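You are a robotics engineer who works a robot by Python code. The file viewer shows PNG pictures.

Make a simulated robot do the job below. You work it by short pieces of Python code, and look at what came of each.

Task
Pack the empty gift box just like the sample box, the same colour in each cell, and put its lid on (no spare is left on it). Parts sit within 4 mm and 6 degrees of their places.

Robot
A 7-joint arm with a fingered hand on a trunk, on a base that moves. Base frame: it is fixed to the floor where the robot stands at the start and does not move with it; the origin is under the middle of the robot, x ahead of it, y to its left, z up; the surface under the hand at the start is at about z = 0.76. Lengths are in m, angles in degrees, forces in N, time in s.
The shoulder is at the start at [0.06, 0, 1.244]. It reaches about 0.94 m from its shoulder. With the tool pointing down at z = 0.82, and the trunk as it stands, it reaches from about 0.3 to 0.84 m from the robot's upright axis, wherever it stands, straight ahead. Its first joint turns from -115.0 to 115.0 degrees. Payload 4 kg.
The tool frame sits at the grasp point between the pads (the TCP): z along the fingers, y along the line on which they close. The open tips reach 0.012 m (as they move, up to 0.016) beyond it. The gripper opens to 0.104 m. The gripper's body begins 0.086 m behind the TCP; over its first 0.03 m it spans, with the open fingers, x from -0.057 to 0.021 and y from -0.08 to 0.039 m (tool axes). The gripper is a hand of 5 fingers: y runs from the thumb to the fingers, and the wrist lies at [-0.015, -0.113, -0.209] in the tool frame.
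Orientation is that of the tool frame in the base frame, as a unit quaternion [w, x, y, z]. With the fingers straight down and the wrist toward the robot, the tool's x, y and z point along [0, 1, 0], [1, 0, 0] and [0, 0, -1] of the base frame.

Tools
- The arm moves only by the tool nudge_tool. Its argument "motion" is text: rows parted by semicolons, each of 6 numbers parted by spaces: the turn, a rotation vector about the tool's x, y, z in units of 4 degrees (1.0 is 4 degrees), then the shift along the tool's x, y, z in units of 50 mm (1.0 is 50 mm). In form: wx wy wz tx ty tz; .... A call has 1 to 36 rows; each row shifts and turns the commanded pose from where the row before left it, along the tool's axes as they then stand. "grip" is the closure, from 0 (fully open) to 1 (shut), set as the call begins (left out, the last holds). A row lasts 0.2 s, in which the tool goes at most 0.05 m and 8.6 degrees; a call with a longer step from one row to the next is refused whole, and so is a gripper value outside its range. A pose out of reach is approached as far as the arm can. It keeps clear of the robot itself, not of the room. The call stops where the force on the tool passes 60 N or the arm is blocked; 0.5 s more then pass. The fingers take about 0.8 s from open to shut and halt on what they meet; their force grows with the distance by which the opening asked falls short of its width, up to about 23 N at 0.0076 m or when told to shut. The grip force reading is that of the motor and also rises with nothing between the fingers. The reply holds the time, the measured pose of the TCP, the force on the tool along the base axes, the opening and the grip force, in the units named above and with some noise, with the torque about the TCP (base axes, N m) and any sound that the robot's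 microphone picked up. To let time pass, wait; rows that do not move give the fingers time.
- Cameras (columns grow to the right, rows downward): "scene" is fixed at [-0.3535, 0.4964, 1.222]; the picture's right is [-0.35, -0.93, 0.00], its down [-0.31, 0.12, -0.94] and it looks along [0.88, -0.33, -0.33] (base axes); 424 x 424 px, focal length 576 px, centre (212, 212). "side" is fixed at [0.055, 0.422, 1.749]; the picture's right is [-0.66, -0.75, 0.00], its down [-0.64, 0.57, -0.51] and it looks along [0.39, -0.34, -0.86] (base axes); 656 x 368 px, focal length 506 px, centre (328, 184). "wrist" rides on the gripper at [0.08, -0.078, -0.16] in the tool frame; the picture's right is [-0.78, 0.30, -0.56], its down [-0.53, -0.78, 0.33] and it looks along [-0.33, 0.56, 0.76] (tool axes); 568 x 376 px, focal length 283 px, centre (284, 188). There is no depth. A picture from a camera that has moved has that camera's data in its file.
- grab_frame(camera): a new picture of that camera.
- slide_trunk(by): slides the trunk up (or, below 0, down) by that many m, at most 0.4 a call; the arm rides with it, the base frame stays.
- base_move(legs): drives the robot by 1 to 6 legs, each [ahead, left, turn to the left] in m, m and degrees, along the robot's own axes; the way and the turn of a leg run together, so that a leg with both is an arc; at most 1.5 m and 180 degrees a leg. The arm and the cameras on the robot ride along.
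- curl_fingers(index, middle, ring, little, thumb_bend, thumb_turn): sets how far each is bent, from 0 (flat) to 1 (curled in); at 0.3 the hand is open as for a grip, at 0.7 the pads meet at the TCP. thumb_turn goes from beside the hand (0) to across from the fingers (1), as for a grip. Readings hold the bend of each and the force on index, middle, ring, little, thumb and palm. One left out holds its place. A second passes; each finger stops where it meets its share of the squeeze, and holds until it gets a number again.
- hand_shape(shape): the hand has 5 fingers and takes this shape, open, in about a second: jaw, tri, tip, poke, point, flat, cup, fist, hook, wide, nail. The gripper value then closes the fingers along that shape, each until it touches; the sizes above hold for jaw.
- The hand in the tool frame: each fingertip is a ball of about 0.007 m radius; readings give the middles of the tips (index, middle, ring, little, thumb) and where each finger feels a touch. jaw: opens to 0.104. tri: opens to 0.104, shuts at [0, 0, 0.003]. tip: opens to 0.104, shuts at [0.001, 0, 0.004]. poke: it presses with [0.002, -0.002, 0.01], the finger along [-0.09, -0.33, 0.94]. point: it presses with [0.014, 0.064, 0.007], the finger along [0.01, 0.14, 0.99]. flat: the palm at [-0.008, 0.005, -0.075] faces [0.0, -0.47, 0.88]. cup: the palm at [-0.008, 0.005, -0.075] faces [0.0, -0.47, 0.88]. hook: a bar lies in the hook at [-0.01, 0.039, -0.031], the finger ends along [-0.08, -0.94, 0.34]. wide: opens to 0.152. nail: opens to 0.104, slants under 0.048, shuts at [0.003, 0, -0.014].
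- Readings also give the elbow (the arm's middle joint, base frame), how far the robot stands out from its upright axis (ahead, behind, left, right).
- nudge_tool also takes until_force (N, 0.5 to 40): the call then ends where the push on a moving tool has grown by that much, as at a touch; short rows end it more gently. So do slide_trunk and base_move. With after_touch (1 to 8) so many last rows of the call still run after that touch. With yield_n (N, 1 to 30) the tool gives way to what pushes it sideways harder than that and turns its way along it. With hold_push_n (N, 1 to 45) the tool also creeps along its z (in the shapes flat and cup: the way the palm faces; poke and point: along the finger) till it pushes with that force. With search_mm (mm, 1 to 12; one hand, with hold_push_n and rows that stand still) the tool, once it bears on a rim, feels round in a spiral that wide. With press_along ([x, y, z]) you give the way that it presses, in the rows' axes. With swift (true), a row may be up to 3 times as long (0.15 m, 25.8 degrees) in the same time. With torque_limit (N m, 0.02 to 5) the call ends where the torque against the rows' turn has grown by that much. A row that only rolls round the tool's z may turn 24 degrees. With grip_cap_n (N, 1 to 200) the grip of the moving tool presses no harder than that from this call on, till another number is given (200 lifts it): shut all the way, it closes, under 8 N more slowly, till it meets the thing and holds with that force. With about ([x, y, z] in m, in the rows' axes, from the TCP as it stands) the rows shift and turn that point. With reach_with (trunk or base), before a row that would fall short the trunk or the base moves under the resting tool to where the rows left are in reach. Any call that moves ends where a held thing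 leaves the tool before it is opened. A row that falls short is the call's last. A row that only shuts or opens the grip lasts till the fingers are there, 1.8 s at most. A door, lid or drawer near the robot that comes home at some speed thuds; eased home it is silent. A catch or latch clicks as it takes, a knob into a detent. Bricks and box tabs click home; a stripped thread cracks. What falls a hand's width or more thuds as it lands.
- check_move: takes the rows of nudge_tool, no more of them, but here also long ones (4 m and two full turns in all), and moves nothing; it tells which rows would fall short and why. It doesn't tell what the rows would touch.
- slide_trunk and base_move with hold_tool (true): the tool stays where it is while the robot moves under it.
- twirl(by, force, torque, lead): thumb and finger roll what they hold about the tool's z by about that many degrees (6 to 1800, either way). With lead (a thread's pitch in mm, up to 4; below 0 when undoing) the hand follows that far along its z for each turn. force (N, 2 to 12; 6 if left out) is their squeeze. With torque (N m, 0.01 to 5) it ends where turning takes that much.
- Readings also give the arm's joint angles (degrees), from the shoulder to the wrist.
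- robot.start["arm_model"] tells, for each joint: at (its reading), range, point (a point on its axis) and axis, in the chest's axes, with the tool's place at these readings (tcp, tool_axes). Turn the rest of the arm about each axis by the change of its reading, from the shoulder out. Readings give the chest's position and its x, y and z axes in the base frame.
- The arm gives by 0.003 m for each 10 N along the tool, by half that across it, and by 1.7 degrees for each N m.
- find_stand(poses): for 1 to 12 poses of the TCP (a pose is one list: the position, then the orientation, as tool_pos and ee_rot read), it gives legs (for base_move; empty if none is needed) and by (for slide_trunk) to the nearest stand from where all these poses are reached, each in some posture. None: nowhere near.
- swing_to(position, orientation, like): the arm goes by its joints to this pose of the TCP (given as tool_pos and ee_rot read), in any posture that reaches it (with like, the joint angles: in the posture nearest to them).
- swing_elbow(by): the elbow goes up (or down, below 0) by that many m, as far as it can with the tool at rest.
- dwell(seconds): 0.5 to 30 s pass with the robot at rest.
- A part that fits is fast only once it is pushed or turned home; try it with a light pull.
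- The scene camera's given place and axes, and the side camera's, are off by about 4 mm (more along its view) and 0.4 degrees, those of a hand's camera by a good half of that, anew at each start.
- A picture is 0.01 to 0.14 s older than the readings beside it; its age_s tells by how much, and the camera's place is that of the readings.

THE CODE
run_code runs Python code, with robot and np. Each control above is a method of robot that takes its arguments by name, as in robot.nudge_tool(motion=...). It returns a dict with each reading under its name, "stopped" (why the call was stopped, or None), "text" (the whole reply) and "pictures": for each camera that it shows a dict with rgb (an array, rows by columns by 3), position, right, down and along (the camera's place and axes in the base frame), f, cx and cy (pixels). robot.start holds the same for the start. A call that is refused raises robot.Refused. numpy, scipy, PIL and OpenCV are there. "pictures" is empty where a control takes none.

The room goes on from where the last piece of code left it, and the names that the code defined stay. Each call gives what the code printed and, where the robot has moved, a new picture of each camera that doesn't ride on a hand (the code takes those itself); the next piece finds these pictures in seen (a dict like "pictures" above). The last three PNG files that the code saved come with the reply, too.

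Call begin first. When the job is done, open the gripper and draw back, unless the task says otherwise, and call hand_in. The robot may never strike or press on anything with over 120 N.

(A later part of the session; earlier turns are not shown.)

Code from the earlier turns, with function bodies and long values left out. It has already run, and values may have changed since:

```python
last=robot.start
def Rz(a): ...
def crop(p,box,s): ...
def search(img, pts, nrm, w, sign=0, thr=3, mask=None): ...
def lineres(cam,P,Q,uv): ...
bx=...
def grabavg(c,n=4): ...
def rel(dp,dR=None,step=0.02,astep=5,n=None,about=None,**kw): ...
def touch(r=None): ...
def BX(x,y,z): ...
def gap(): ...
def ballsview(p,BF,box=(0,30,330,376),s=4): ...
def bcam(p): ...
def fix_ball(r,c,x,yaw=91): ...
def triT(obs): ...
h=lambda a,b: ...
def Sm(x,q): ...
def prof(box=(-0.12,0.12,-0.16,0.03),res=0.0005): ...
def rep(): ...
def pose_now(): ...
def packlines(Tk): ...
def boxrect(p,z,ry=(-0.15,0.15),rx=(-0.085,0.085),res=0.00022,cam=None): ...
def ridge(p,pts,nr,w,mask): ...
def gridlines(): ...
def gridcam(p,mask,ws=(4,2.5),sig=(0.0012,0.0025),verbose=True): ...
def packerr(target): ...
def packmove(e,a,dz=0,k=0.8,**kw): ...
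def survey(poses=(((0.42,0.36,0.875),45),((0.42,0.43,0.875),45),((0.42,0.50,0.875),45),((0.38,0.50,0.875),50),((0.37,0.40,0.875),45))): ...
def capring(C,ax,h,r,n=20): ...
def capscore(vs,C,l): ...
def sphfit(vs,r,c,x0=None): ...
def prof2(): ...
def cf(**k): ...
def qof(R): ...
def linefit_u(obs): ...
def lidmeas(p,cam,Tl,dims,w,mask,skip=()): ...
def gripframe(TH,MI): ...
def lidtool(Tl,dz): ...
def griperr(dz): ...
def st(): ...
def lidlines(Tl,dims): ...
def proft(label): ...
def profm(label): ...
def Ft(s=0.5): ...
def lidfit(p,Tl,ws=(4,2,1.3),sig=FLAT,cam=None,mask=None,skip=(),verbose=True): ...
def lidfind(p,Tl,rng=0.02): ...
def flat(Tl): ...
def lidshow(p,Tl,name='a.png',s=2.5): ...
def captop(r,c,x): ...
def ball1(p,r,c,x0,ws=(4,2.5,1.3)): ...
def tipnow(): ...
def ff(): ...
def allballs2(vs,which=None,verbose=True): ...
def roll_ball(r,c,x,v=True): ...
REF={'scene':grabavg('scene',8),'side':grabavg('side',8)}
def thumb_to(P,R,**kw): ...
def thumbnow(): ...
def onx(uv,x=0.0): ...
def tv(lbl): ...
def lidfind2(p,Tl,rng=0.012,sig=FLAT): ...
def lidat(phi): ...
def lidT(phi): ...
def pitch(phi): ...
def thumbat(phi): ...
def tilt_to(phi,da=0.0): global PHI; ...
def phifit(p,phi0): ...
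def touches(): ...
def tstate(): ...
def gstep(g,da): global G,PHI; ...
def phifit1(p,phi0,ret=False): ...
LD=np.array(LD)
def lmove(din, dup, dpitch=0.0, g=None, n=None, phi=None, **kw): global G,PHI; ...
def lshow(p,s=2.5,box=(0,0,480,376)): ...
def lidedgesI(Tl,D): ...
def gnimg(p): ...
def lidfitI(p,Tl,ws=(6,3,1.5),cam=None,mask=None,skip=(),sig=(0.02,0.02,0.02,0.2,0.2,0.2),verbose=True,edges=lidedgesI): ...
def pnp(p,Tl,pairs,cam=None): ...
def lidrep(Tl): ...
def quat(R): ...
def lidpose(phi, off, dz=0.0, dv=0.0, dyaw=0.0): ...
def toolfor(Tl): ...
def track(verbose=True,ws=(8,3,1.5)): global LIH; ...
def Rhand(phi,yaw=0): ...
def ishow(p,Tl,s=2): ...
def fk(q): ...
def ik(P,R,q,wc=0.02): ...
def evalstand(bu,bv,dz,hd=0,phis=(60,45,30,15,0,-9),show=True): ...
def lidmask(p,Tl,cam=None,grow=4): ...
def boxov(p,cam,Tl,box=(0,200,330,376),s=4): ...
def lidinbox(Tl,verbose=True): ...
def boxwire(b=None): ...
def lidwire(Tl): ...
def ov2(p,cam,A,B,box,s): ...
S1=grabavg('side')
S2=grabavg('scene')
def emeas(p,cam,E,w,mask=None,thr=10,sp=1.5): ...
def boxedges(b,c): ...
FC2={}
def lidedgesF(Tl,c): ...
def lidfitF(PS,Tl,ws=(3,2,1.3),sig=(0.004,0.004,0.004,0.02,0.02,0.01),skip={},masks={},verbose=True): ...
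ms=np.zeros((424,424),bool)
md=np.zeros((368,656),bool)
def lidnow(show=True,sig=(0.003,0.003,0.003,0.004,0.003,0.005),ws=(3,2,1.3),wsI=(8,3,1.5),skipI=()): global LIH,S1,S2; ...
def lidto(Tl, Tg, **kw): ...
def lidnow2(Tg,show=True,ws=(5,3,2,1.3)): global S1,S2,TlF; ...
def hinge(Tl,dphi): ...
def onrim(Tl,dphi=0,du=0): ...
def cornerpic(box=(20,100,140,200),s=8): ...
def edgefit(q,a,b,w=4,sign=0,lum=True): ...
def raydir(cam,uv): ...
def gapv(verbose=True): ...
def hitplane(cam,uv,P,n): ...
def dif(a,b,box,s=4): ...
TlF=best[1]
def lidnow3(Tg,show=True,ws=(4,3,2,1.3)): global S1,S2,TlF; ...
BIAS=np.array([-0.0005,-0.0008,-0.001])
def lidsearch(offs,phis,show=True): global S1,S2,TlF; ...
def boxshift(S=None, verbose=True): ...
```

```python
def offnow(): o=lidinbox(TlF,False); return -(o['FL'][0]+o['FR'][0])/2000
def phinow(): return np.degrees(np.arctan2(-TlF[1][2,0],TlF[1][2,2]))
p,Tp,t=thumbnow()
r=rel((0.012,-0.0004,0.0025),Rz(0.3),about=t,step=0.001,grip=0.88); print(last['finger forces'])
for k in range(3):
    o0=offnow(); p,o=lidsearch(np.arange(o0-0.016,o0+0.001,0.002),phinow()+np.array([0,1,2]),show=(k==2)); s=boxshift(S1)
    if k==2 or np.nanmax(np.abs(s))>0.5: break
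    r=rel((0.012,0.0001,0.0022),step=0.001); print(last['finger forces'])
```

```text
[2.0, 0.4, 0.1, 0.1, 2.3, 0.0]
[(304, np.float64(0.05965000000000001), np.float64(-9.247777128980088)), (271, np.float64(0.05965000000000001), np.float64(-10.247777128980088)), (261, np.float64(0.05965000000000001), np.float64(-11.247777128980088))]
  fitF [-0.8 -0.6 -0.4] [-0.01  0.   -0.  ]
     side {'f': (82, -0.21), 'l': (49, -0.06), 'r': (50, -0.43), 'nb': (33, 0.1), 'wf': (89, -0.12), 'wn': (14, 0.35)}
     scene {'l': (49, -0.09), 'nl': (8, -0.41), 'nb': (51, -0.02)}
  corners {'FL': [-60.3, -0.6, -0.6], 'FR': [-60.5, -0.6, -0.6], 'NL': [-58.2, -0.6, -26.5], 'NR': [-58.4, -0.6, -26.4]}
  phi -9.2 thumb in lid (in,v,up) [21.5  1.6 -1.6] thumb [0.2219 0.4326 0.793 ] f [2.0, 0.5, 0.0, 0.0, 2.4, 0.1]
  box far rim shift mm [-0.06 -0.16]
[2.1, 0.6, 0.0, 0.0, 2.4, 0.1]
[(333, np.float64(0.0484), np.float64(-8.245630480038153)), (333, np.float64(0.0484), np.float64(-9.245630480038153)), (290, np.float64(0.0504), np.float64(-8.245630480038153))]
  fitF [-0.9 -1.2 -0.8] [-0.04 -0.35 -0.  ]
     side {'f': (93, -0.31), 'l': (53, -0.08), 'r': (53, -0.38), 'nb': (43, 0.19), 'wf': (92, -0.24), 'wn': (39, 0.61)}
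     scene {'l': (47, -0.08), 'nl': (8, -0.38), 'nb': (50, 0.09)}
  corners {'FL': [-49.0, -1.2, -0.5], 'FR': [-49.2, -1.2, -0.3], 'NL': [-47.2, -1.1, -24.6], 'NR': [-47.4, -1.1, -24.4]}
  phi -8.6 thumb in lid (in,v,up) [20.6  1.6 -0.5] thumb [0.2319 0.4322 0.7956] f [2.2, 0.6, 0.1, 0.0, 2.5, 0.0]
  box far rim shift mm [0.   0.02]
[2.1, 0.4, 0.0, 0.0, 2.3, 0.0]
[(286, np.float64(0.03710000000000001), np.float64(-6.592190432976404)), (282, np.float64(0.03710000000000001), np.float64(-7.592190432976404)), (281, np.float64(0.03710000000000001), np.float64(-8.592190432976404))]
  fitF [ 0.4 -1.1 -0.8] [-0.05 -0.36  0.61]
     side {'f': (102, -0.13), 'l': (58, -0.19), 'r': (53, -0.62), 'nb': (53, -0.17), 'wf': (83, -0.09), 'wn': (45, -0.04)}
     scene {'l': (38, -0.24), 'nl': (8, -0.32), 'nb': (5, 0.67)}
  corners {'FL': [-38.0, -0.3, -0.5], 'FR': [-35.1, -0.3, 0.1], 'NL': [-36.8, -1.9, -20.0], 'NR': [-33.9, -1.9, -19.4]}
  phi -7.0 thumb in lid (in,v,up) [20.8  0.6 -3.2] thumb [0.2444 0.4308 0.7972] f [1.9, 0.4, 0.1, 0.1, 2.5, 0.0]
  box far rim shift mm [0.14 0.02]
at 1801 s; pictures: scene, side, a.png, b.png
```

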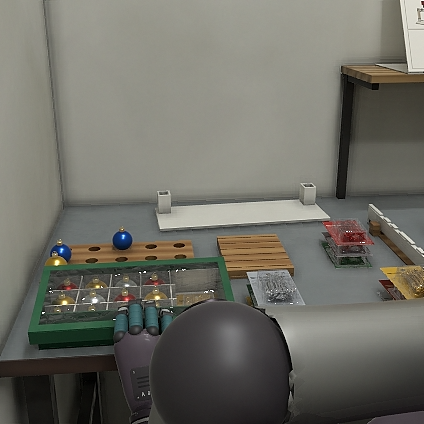

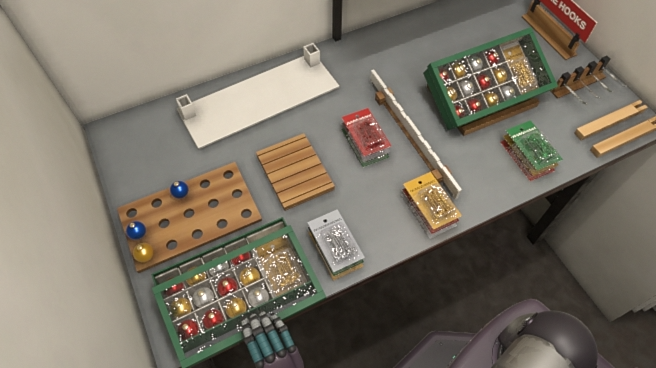

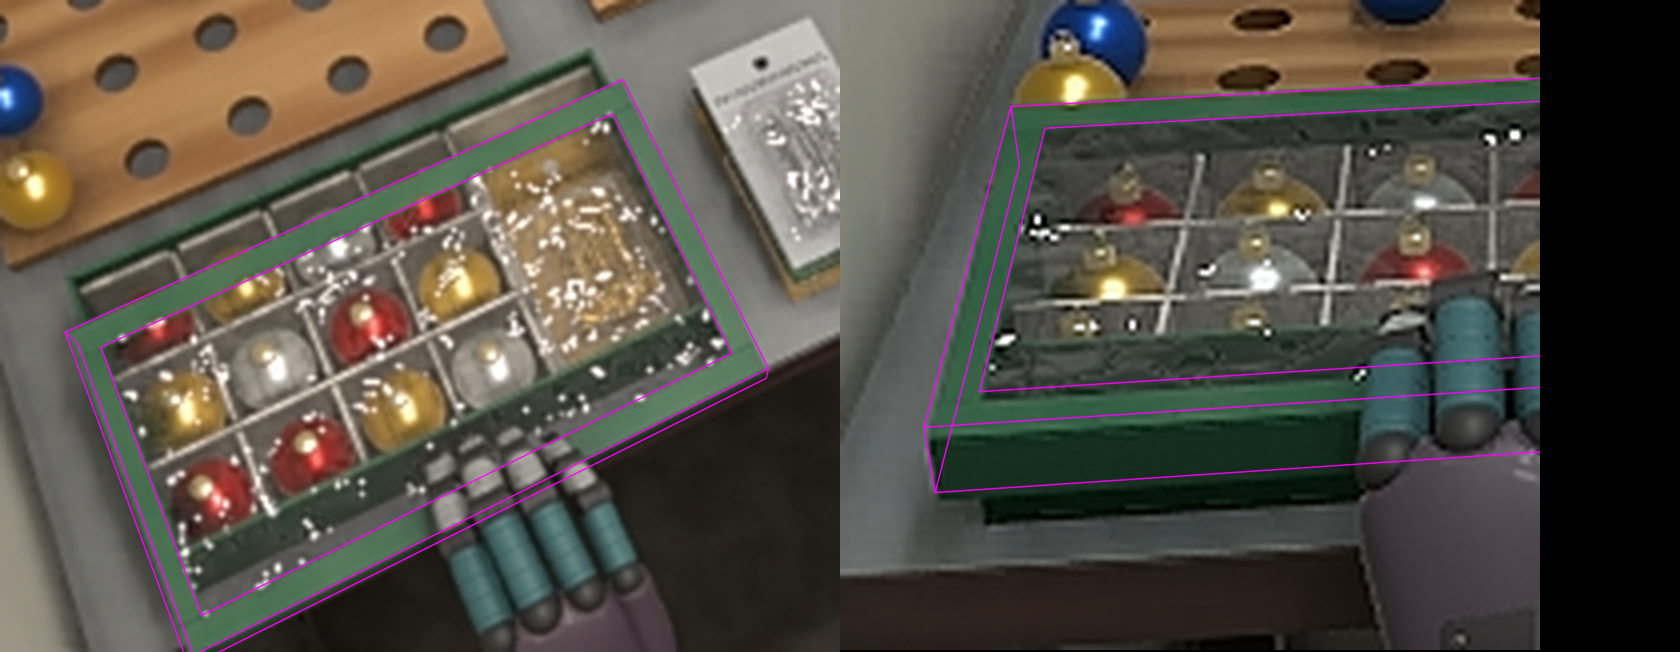

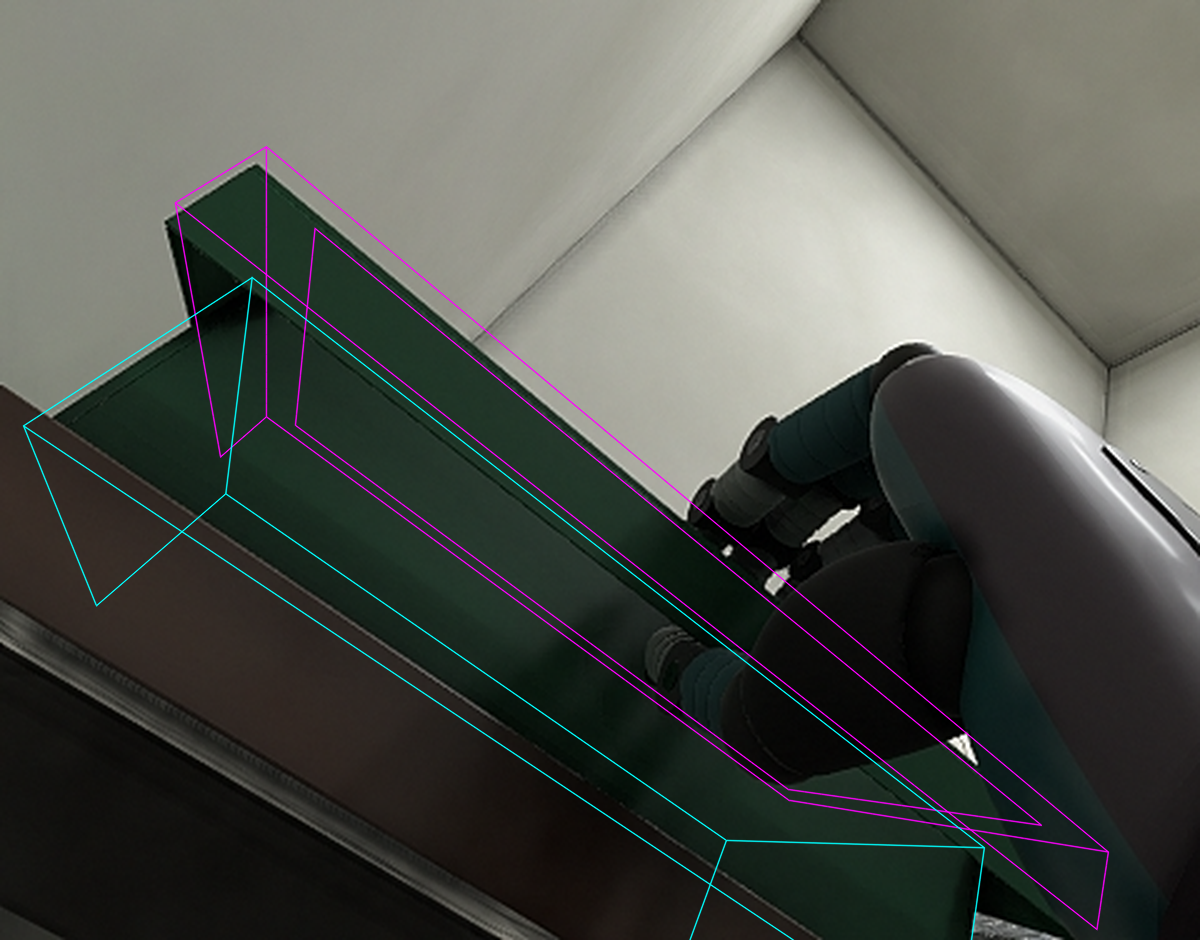

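```python
r=rel((0,0.001,0),step=0.0006)
for g in (0.8,0.72,0.64,0.56,0.48):
    r=rel((0,0.0006,0),step=0.001,n=2,grip=g,grip_cap_n=200); p,Tp,t=thumbnow(); print(g,(t+BIAS).round(4),last['finger forces'])
p,o=lidsearch(np.arange(0.032,0.044,0.002),(-11,-10,-9)); s=boxshift(S1)
```

```text
0.8 [0.2452 0.4337 0.7949] [0.0, 0.1, 0.0, 0.0, 0.2, 0.0]
0.72 [0.2455 0.432  0.7888] [0.1, 0.0, 0.0, 0.1, 0.1, 0.0]
0.64 [0.2438 0.433  0.7851] [0.0, 0.1, 0.0, 0.0, 0.0, 0.1]
0.56 [0.2481 0.4339 0.779 ] [0.0, 0.0, 0.0, 0.0, 0.0, 0.1]
0.48 [0.2466 0.4309 0.7749] [0.0, 0.1, 0.0, 0.1, 0.1, 0.0]
[(297, np.float64(0.034), -10), (295, np.float64(0.034), -11), (293, np.float64(0.036000000000000004), -9)]
  fitF [-0.5  0.4 -0.5] [-0.03 -0.31  0.27]
     side {'f': (102, -0.15), 'l': (58, -0.11), 'r': (54, -0.03), 'nb': (54, -0.08), 'wf': (76, -0.1), 'wn': (44, 0.33)}
     scene {'l': (47, 0.12), 'nl': (6, -0.53), 'nb': (22, 0.41)}
  corners {'FL': [-34.9, 0.7, -0.3], 'FR': [-33.8, 0.7, 0.1], 'NL': [-32.3, 0.0, -29.1], 'NR': [-31.2, 0.0, -28.7]}
  phi -10.3 thumb in lid (in,v,up) [ 17.   -1.1 -17. ] thumb [0.2467 0.4309 0.7749] f [0.1, 0.1, 0.1, 0.0, 0.0, 0.0]
  box far rim shift mm [ 0.23 -0.02]
at 1810 s; pictures: scene, side, a.png, b.png
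```

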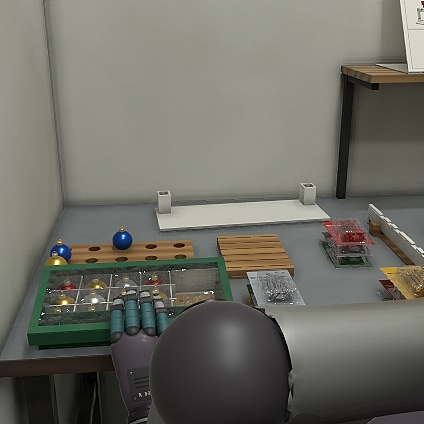

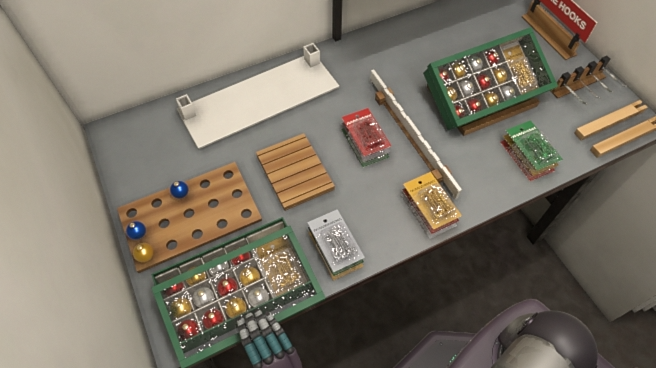

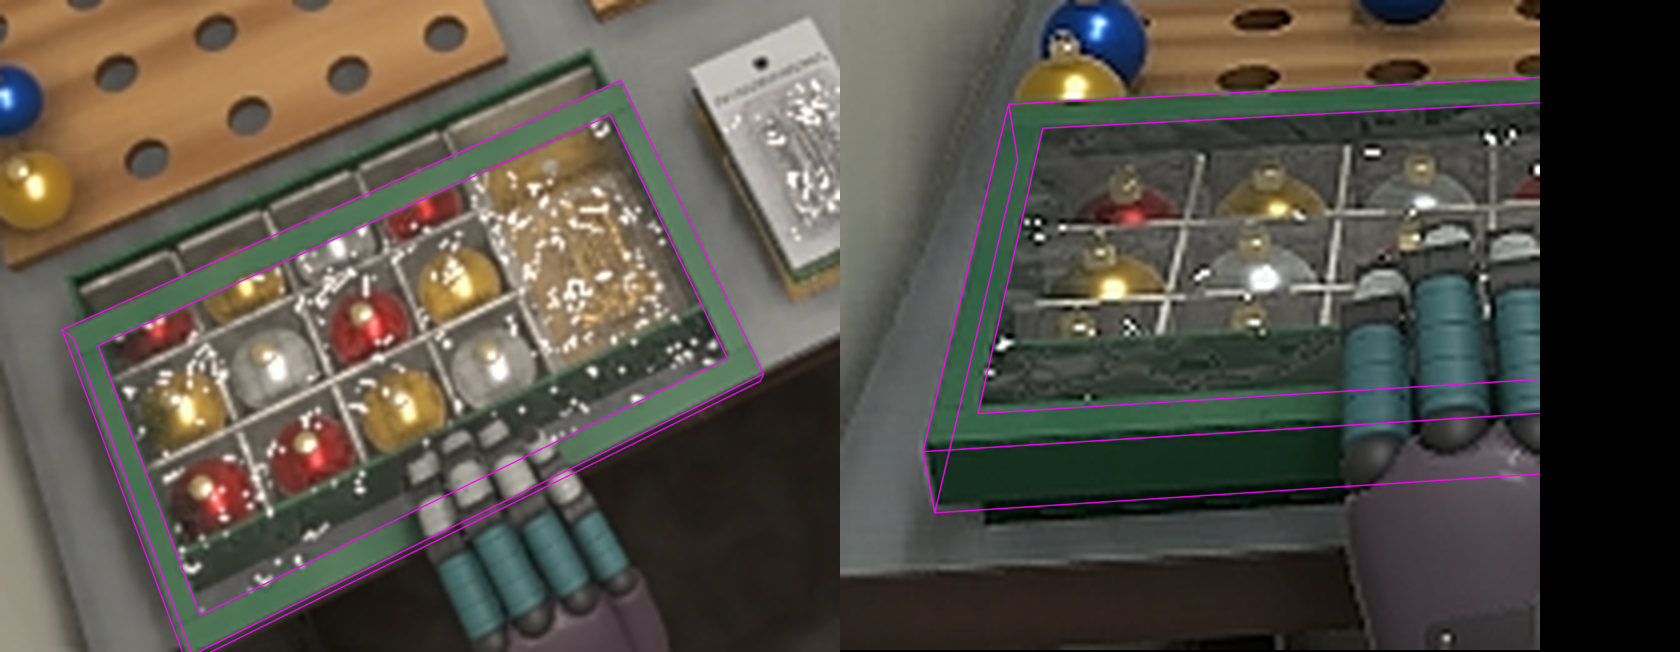

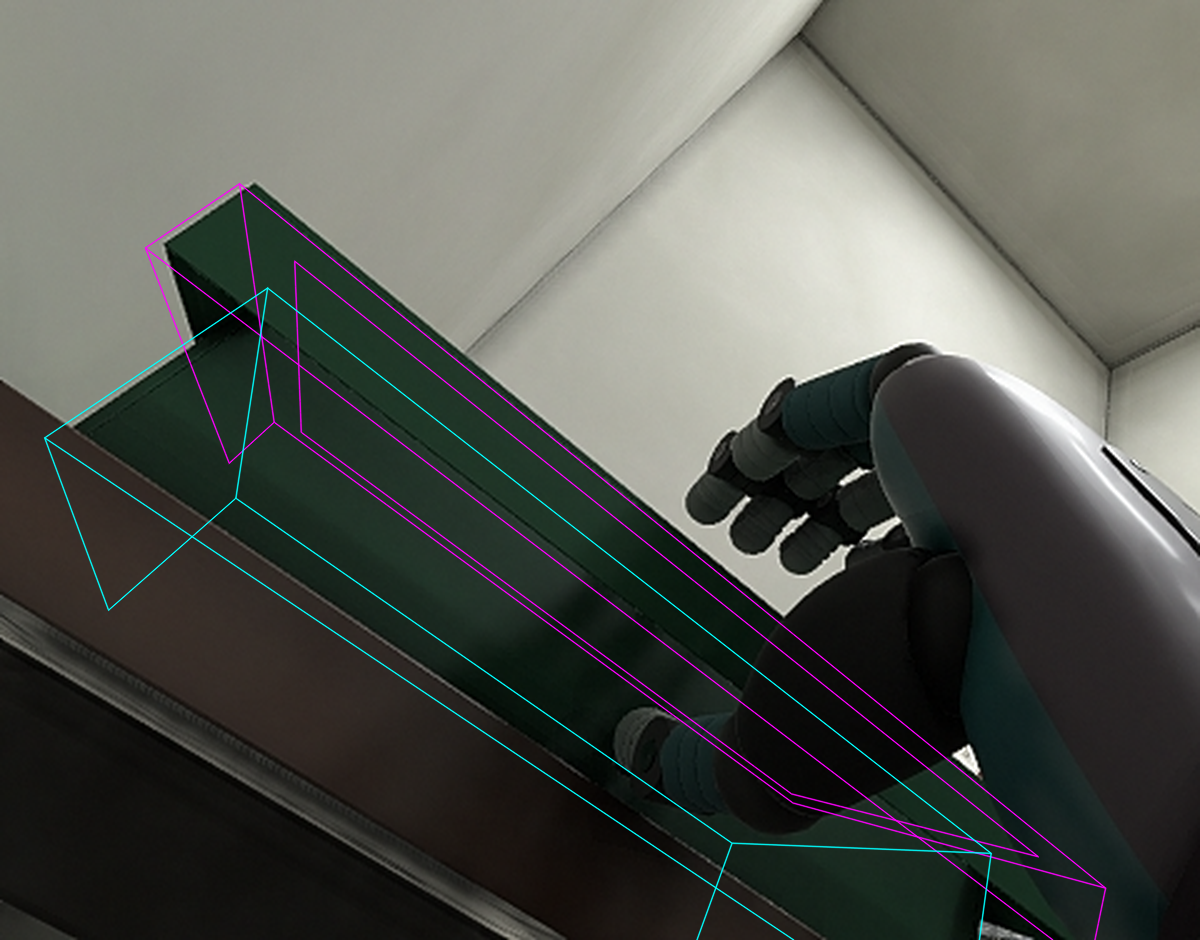

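```python
def lidfar(S=None):
    S=S or grabavg('side'); out=[]; hx,hy=LD[:2]; W=lambda x,y,z:TlF[0]+TlF[1]@np.array([x,y,z])
    for a,b in ((0.13,0.02),(-0.02,-0.13)):
        E={'f':(W(hx-LD[3],a,0),W(hx-LD[3],b,0),-TlF[1][:,0])}; M=emeas(S,FC2['side'],E,2.5)
        out.append(-2.05*np.median(M[0][2]*lineres(FC2['side'],*E['f'][:2],M[0][1])) if M else np.nan)
    return np.array(out)
l0=lidfar(); print(l0)
for k in range(5):
    r=rel((-0.008,0,0),step=0.002); l=lidfar(); print(k,(l-l0).round(2),last['finger forces'][4])
    if not np.all(np.abs(l-l0)<0.8): break
p,Tp,t=thumbnow(); print(t+BIAS); crop(p,(0,0,480,376),2).save('b.png')
```

```text
[-1.0267 -0.1641]
0 [-0.    0.01] 0.0
1 [-0.02  0.02] 0.0
2 [-0.06  0.01] 0.1
3 [-0.02  0.04] 0.0
4 [0.05 0.06] 0.0
[0.2057 0.4324 0.7758]
at 1816 s; pictures: scene, side, b.png
```

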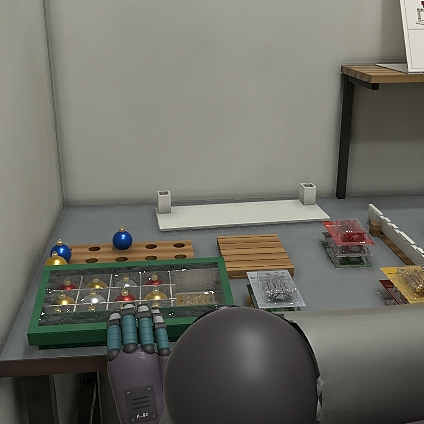

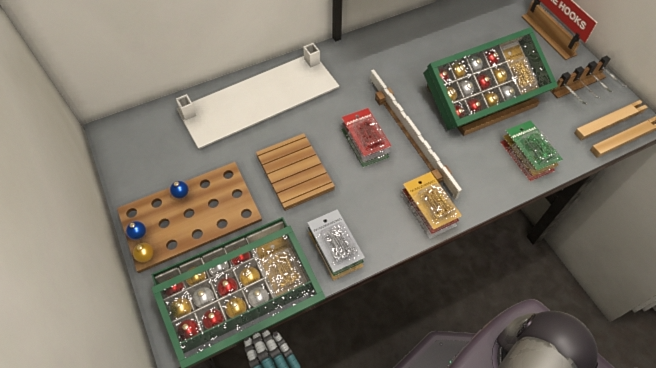

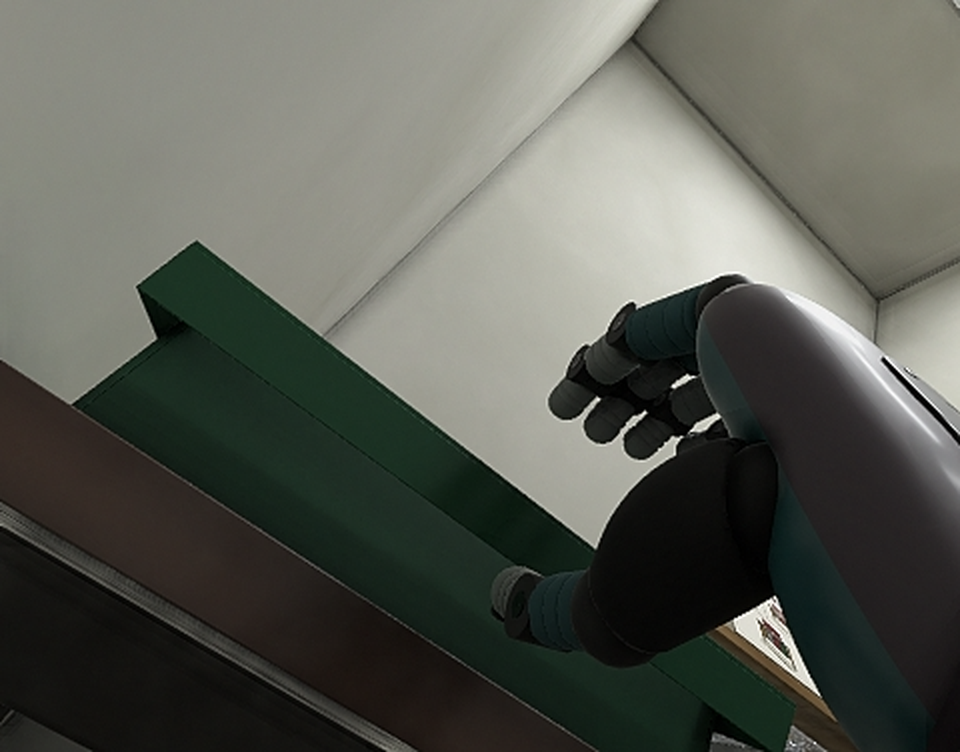

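```python
r=rel((-0.003,0.001,0.027),step=0.005)
p,Tp,t=thumbnow(); print(t+BIAS)
r=rel((0.014,0,0),step=0.002); print((lidfar()-l0).round(2),last['finger forces'][4])
for k in range(3):
    r=rel((0.002,0,0),step=0.0007); l=lidfar()-l0; print(k,l.round(2),last['finger forces'][4])
    if not np.all(np.abs(l)<0.5): break
p,o=lidsearch(np.arange(0.028,0.040,0.002),(-11,-10,-9)); s=boxshift(S1)
```

```text
[0.2029 0.4326 0.8024]
[0.67 0.6 ] 0.2
0 [2.37 1.77] 0.2
[(302, np.float64(0.032), -10), (301, np.float64(0.032), -11), (294, np.float64(0.033999999999999996), -9)]
  fitF [-0.1  0.2 -0.3] [-0.01 -0.12  0.12]
     side {'f': (101, 0.01), 'l': (58, -0.11), 'r': (54, -0.06), 'nb': (54, 0.02), 'wf': (73, 0.02), 'wn': (44, 0.27)}
     scene {'l': (47, 0.11), 'nl': (6, -0.53), 'nb': (19, 0.23)}
  corners {'FL': [-32.2, 0.3, -0.2], 'FR': [-31.8, 0.3, -0.1], 'NL': [-29.7, 0.1, -28.5], 'NR': [-29.3, 0.1, -28.4]}
  phi -10.1 thumb in lid (in,v,up) [-7.3  2.1 14.1] thumb [0.2195 0.4337 0.8017] f [0.1, 0.0, 0.0, 0.0, 0.2, 0.0]
  box far rim shift mm [ 0.21 -0.21]
at 1821 s; pictures: scene, side, a.png, b.png
```

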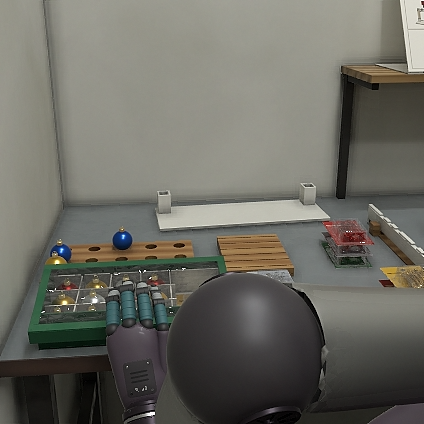

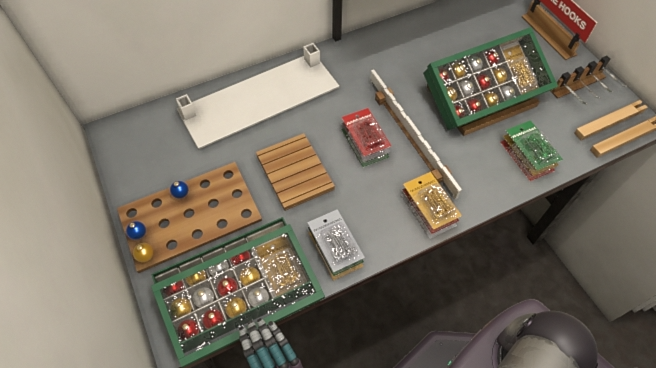

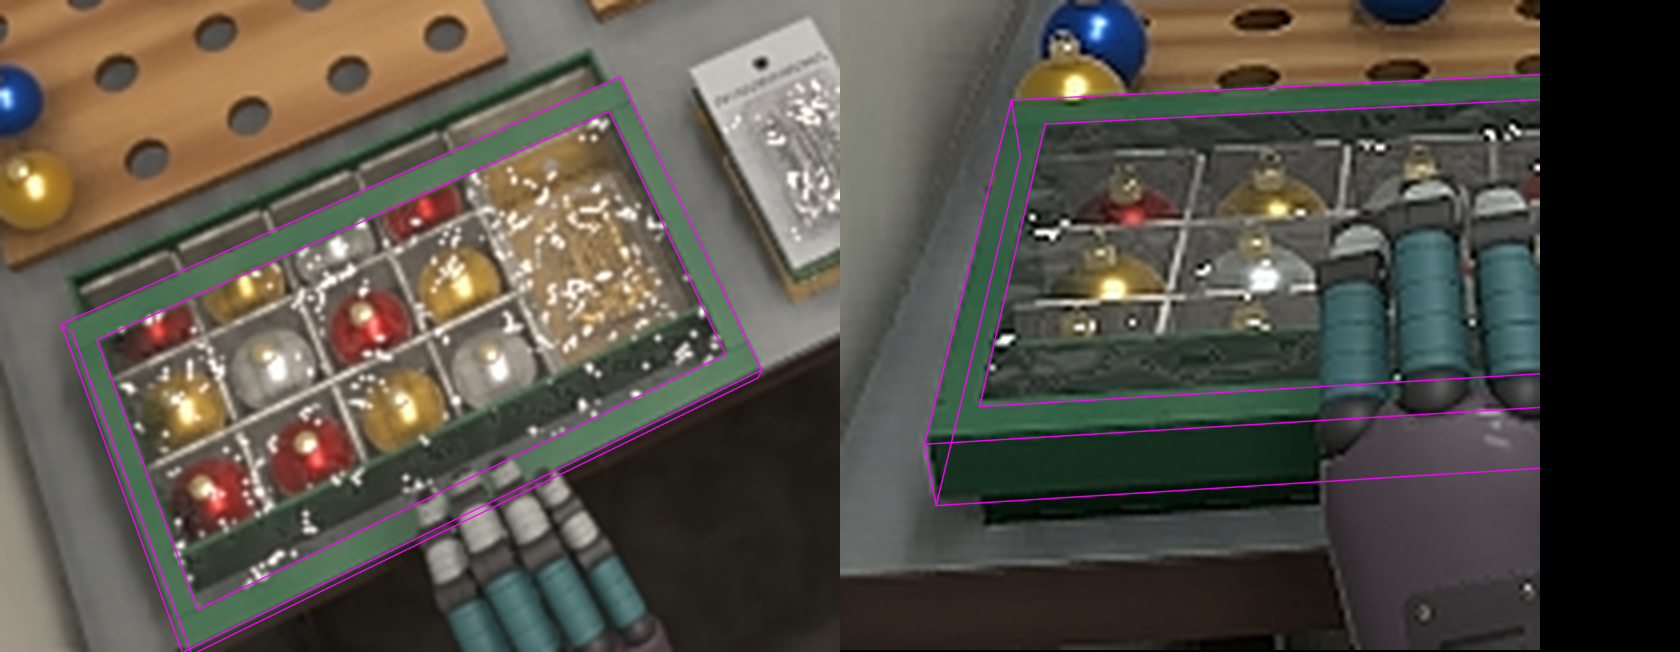

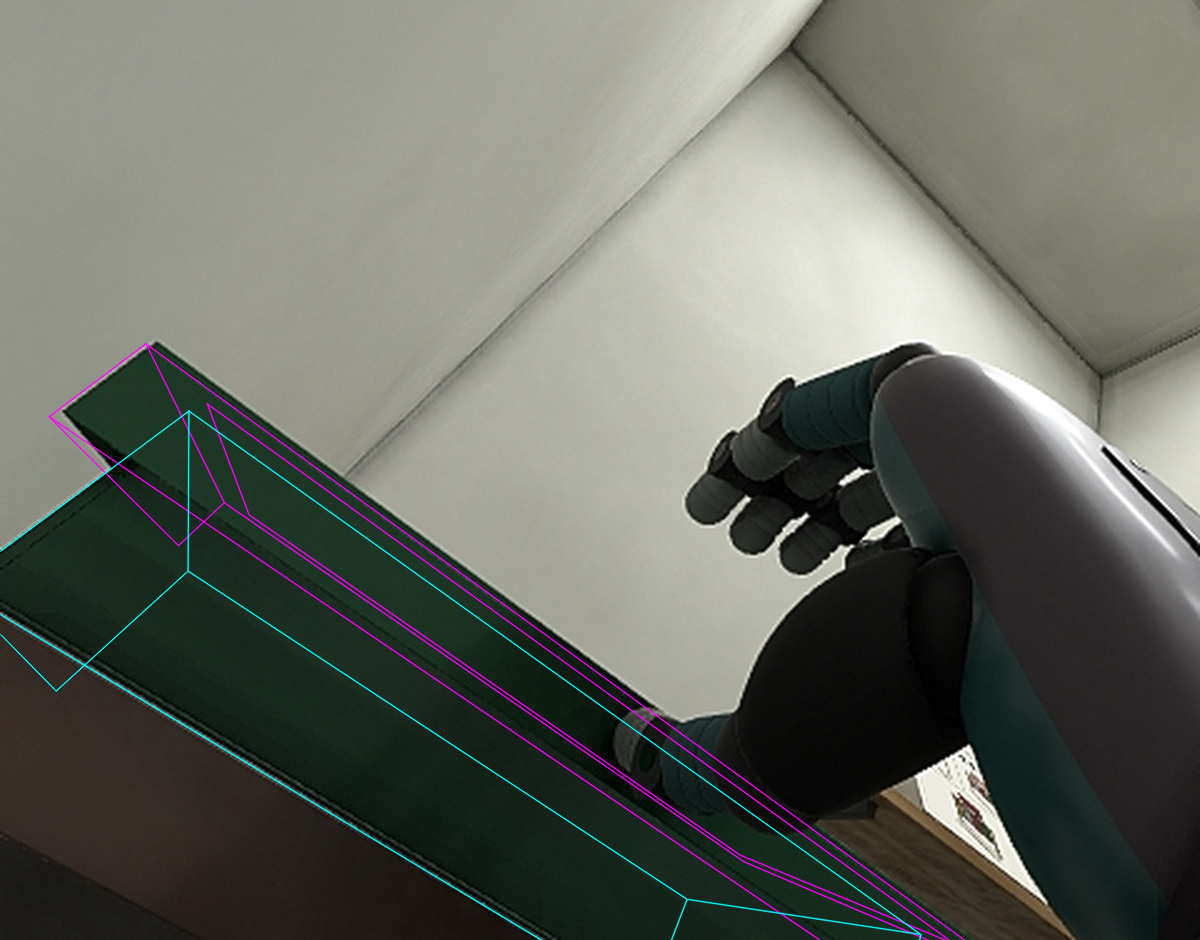

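```python
def restphi(off): return -np.degrees(np.arctan2(0.0195,0.155-off-0.002))
for k in range(3):
    o0=offnow(); r=rel((0.008,0.0001,0.0014),step=0.001)
    p,o=lidsearch(np.arange(o0-0.010,o0-0.0055,0.001),[restphi(o0-0.008)],show=(k==2)); s=boxshift(S1)
    if last['finger forces'][4]>0.7: break
```

```text
[(290, np.float64(0.023), np.float64(-8.595911436920971)), (277, np.float64(0.024), np.float64(-8.595911436920971)), (261, np.float64(0.025), np.float64(-8.595911436920971))]
  fitF [-1.1 -0.4 -0.9] [-0.04 -0.24  0.01]
     side {'f': (101, -0.18), 'l': (57, -0.08), 'r': (53, -0.15), 'nb': (54, -0.83), 'wf': (87, -0.07), 'wn': (10, -0.11)}
     scene {'l': (45, 0.02), 'nl': (7, -0.59), 'nb': (20, 0.45)}
  corners {'FL': [-23.8, -0.4, -0.9], 'FR': [-24.0, -0.4, -0.6], 'NL': [-21.9, -0.3, -25.6], 'NR': [-22.1, -0.3, -25.4]}
  phi -8.8 thumb in lid (in,v,up) [-5.9  3.  13. ] thumb [0.2288 0.4344 0.804 ] f [0.0, 0.0, 0.0, 0.0, 0.1, 0.0]
  box far rim shift mm [ 0.11 -0.15]
[(267, np.float64(0.013899999999999997), np.float64(-8.094994650514808)), (266, np.float64(0.014899999999999997), np.float64(-8.094994650514808)), (192, np.float64(0.015899999999999997), np.float64(-8.094994650514808))]
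  fitF [ 0.4  0.3 -0.8] [-0.09 -1.34  0.05]
     side {'f': (101, 0.39), 'l': (56, -0.07), 'r': (53, -0.12), 'nb': (54, 0.25), 'wf': (29, 0.72), 'wn': (22, 0.42)}
     scene {'l': (44, 0.03), 'nl': (7, -0.19), 'nb': (34, 0.53)}
  corners {'FL': [-13.2, 0.3, 1.0], 'FR': [-13.2, 0.3, 1.5], 'NL': [-11.0, 0.2, -25.4], 'NR': [-11.0, 0.2, -24.9]}
  phi -9.4 thumb in lid (in,v,up) [-10.    3.1  13. ] thumb [0.2356 0.4352 0.8036] f [0.1, 0.0, 0.0, 0.1, 0.0, 0.0]
  box far rim shift mm [-0.7  -0.49]
[(307, np.float64(0.0062), np.float64(-7.515912515444588)), (303, np.float64(0.0072), np.float64(-7.515912515444588)), (243, np.float64(0.0052), np.float64(-7.515912515444588))]
  fitF [-0.6  0.1 -0.6] [-0.05 -0.76  0.05]
     side {'f': (99, 0.26), 'l': (56, -0.09), 'r': (52, -0.25), 'nb': (50, 0.45), 'wf': (91, 0.01), 'wn': (26, 0.32)}
     scene {'l': (43, -0.01), 'nl': (6, -0.47), 'nb': (31, 0.27)}
  corners {'FL': [-6.6, 0.2, 0.3], 'FR': [-6.5, 0.2, 0.6], 'NL': [-4.9, 0.1, -22.9], 'NR': [-4.8, 0.1, -22.6]}
  phi -8.3 thumb in lid (in,v,up) [-7.5  2.4 12.3] thumb [0.2446 0.4345 0.8058] f [0.0, 0.0, 0.0, 0.0, 0.1, 0.0]
  box far rim shift mm [4.22 4.12]
at 1829 s; pictures: scene, side, a.png, b.png
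```

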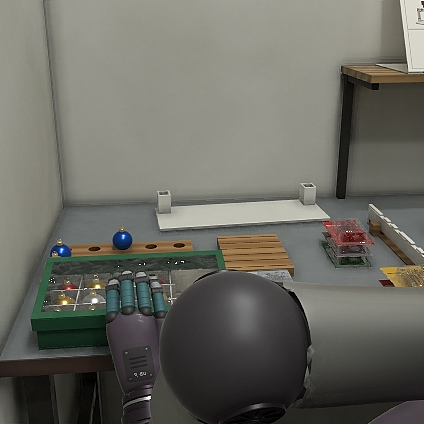

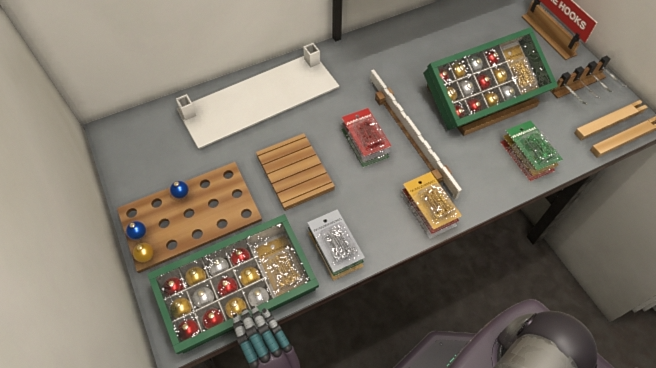

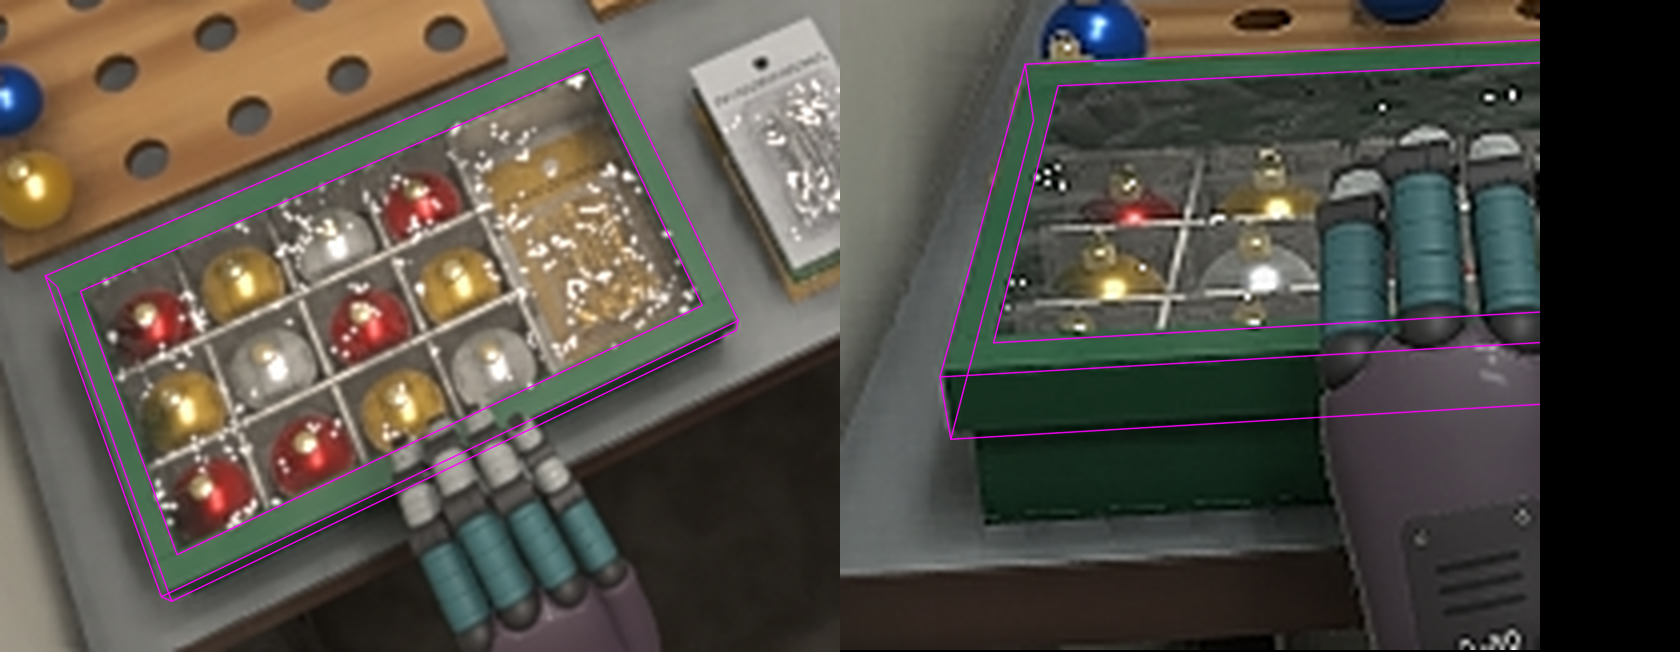

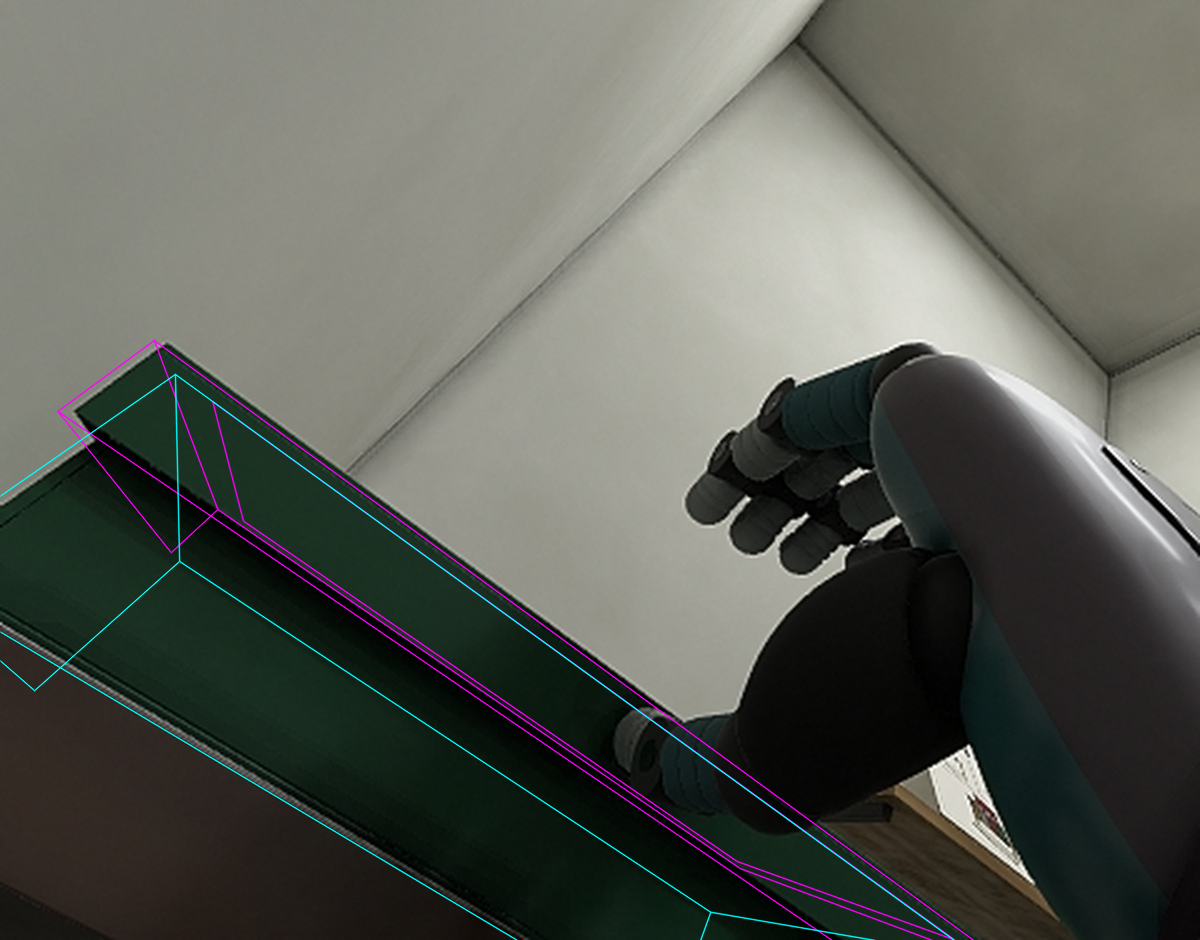

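```python
def boxfoot(S=None):
    S=S or grabavg('scene'); o=[]
    for (a,b) in (((37,322),(39,346)),((45,348.5),(100,345.5))):
        v=[]
        for q in (REF['scene'],S):
            im=gnimg(q); a_=np.array(a,float); b_=np.array(b,float)
            if a==(37,322): a_=np.array([38,336.])
            n=int(np.linalg.norm(b_-a_)); pts=a_+(b_-a_)*np.linspace(0,1,n)[:,None]; t=(b_-a_)/np.linalg.norm(b_-a_); nr=np.tile([-t[1],t[0]],(n,1))
            e,ok=search(im,pts,nr,3,0,8); v.append(np.mean(((e-pts)*nr).sum(1)[ok]))
        o.append(v[1]-v[0])
    return np.round(o,2)
def lidtop(S=None):
    S=S or grabavg('scene'); im=gnimg(S); out=[]
    for x in (85,180):
        col=im[238:275,x-4:x+5].mean(1); g=np.diff(col); k=int(np.argmin(g[:])); out.append(238+k+1)
    return out
print(boxfoot(S2),lidtop(S2)); l0=lidfar(S1); T0=TlF
for k in range(7):
    r=rel((0.001 if k<4 else 0.0007,0,0.0001),step=0.0004); S=grabavg('scene'); l=lidfar()-l0; top=lidtop(S)
    print(k,l.round(2),'thumb f',last['finger forces'][4],'foot',boxfoot(S),'top',top,[x for x in last['text'].split('\n') if 'sound' in x or 'heard' in x])
    if last['finger forces'][4]>0.65 or np.isnan(l).any() or l.mean()<k*0.5-1: break
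    if l.mean()>3.6: break
p,o=lidsearch(np.arange(0.0,0.006,0.001),[-7.4])
```

```text
[-0.02 -0.01] [256, 252]
0 [-0.01 -0.05] thumb f 0.1 foot [ 0.02 -0.01] top [256, 247] []
1 [0.52 0.45] thumb f 0.2 foot [-0.03 -0.03] top [256, 247] []
2 [1.39 0.97] thumb f 0.2 foot [ 0.01 -0.04] top [256, 247] []
3 [1.88 1.35] thumb f 0.1 foot [-0.04 -0.05] top [256, 247] []
4 [2.39 1.85] thumb f 0.3 foot [ 0.01 -0.04] top [255, 247] []
5 [2.67 2.15] thumb f 0.1 foot [-0.03 -0.05] top [255, 247] []
6 [3.07 2.48] thumb f 0.0 foot [-0.03 -0.06] top [255, 247] []
[(190, np.float64(0.001), -7.4), (166, np.float64(0.002), -7.4), (163, np.float64(0.0), -7.4)]
  fitF [ 1.2 -0.2 -0.5] [-0.02 -0.21 -0.12]
     side {'f': (100, 0.1), 'l': (56, -0.07), 'r': (52, -0.3), 'wf': (13, 0.5), 'wn': (44, -0.07)}
     scene {'l': (41, -0.06), 'nl': (8, -0.25), 'nb': (5, 0.87)}
  corners {'FL': [0.7, -0.4, -0.0], 'FR': [-0.0, -0.4, -0.0], 'NL': [2.1, -0.0, -21.4], 'NR': [1.4, -0.0, -21.4]}
  phi -7.6 thumb in lid (in,v,up) [-9.1  2.8 11.3] thumb [0.2499 0.4348 0.8062] f [0.1, 0.0, 0.0, 0.1, 0.1, 0.0]
at 1835 s; pictures: scene, side, a.png, b.png
```

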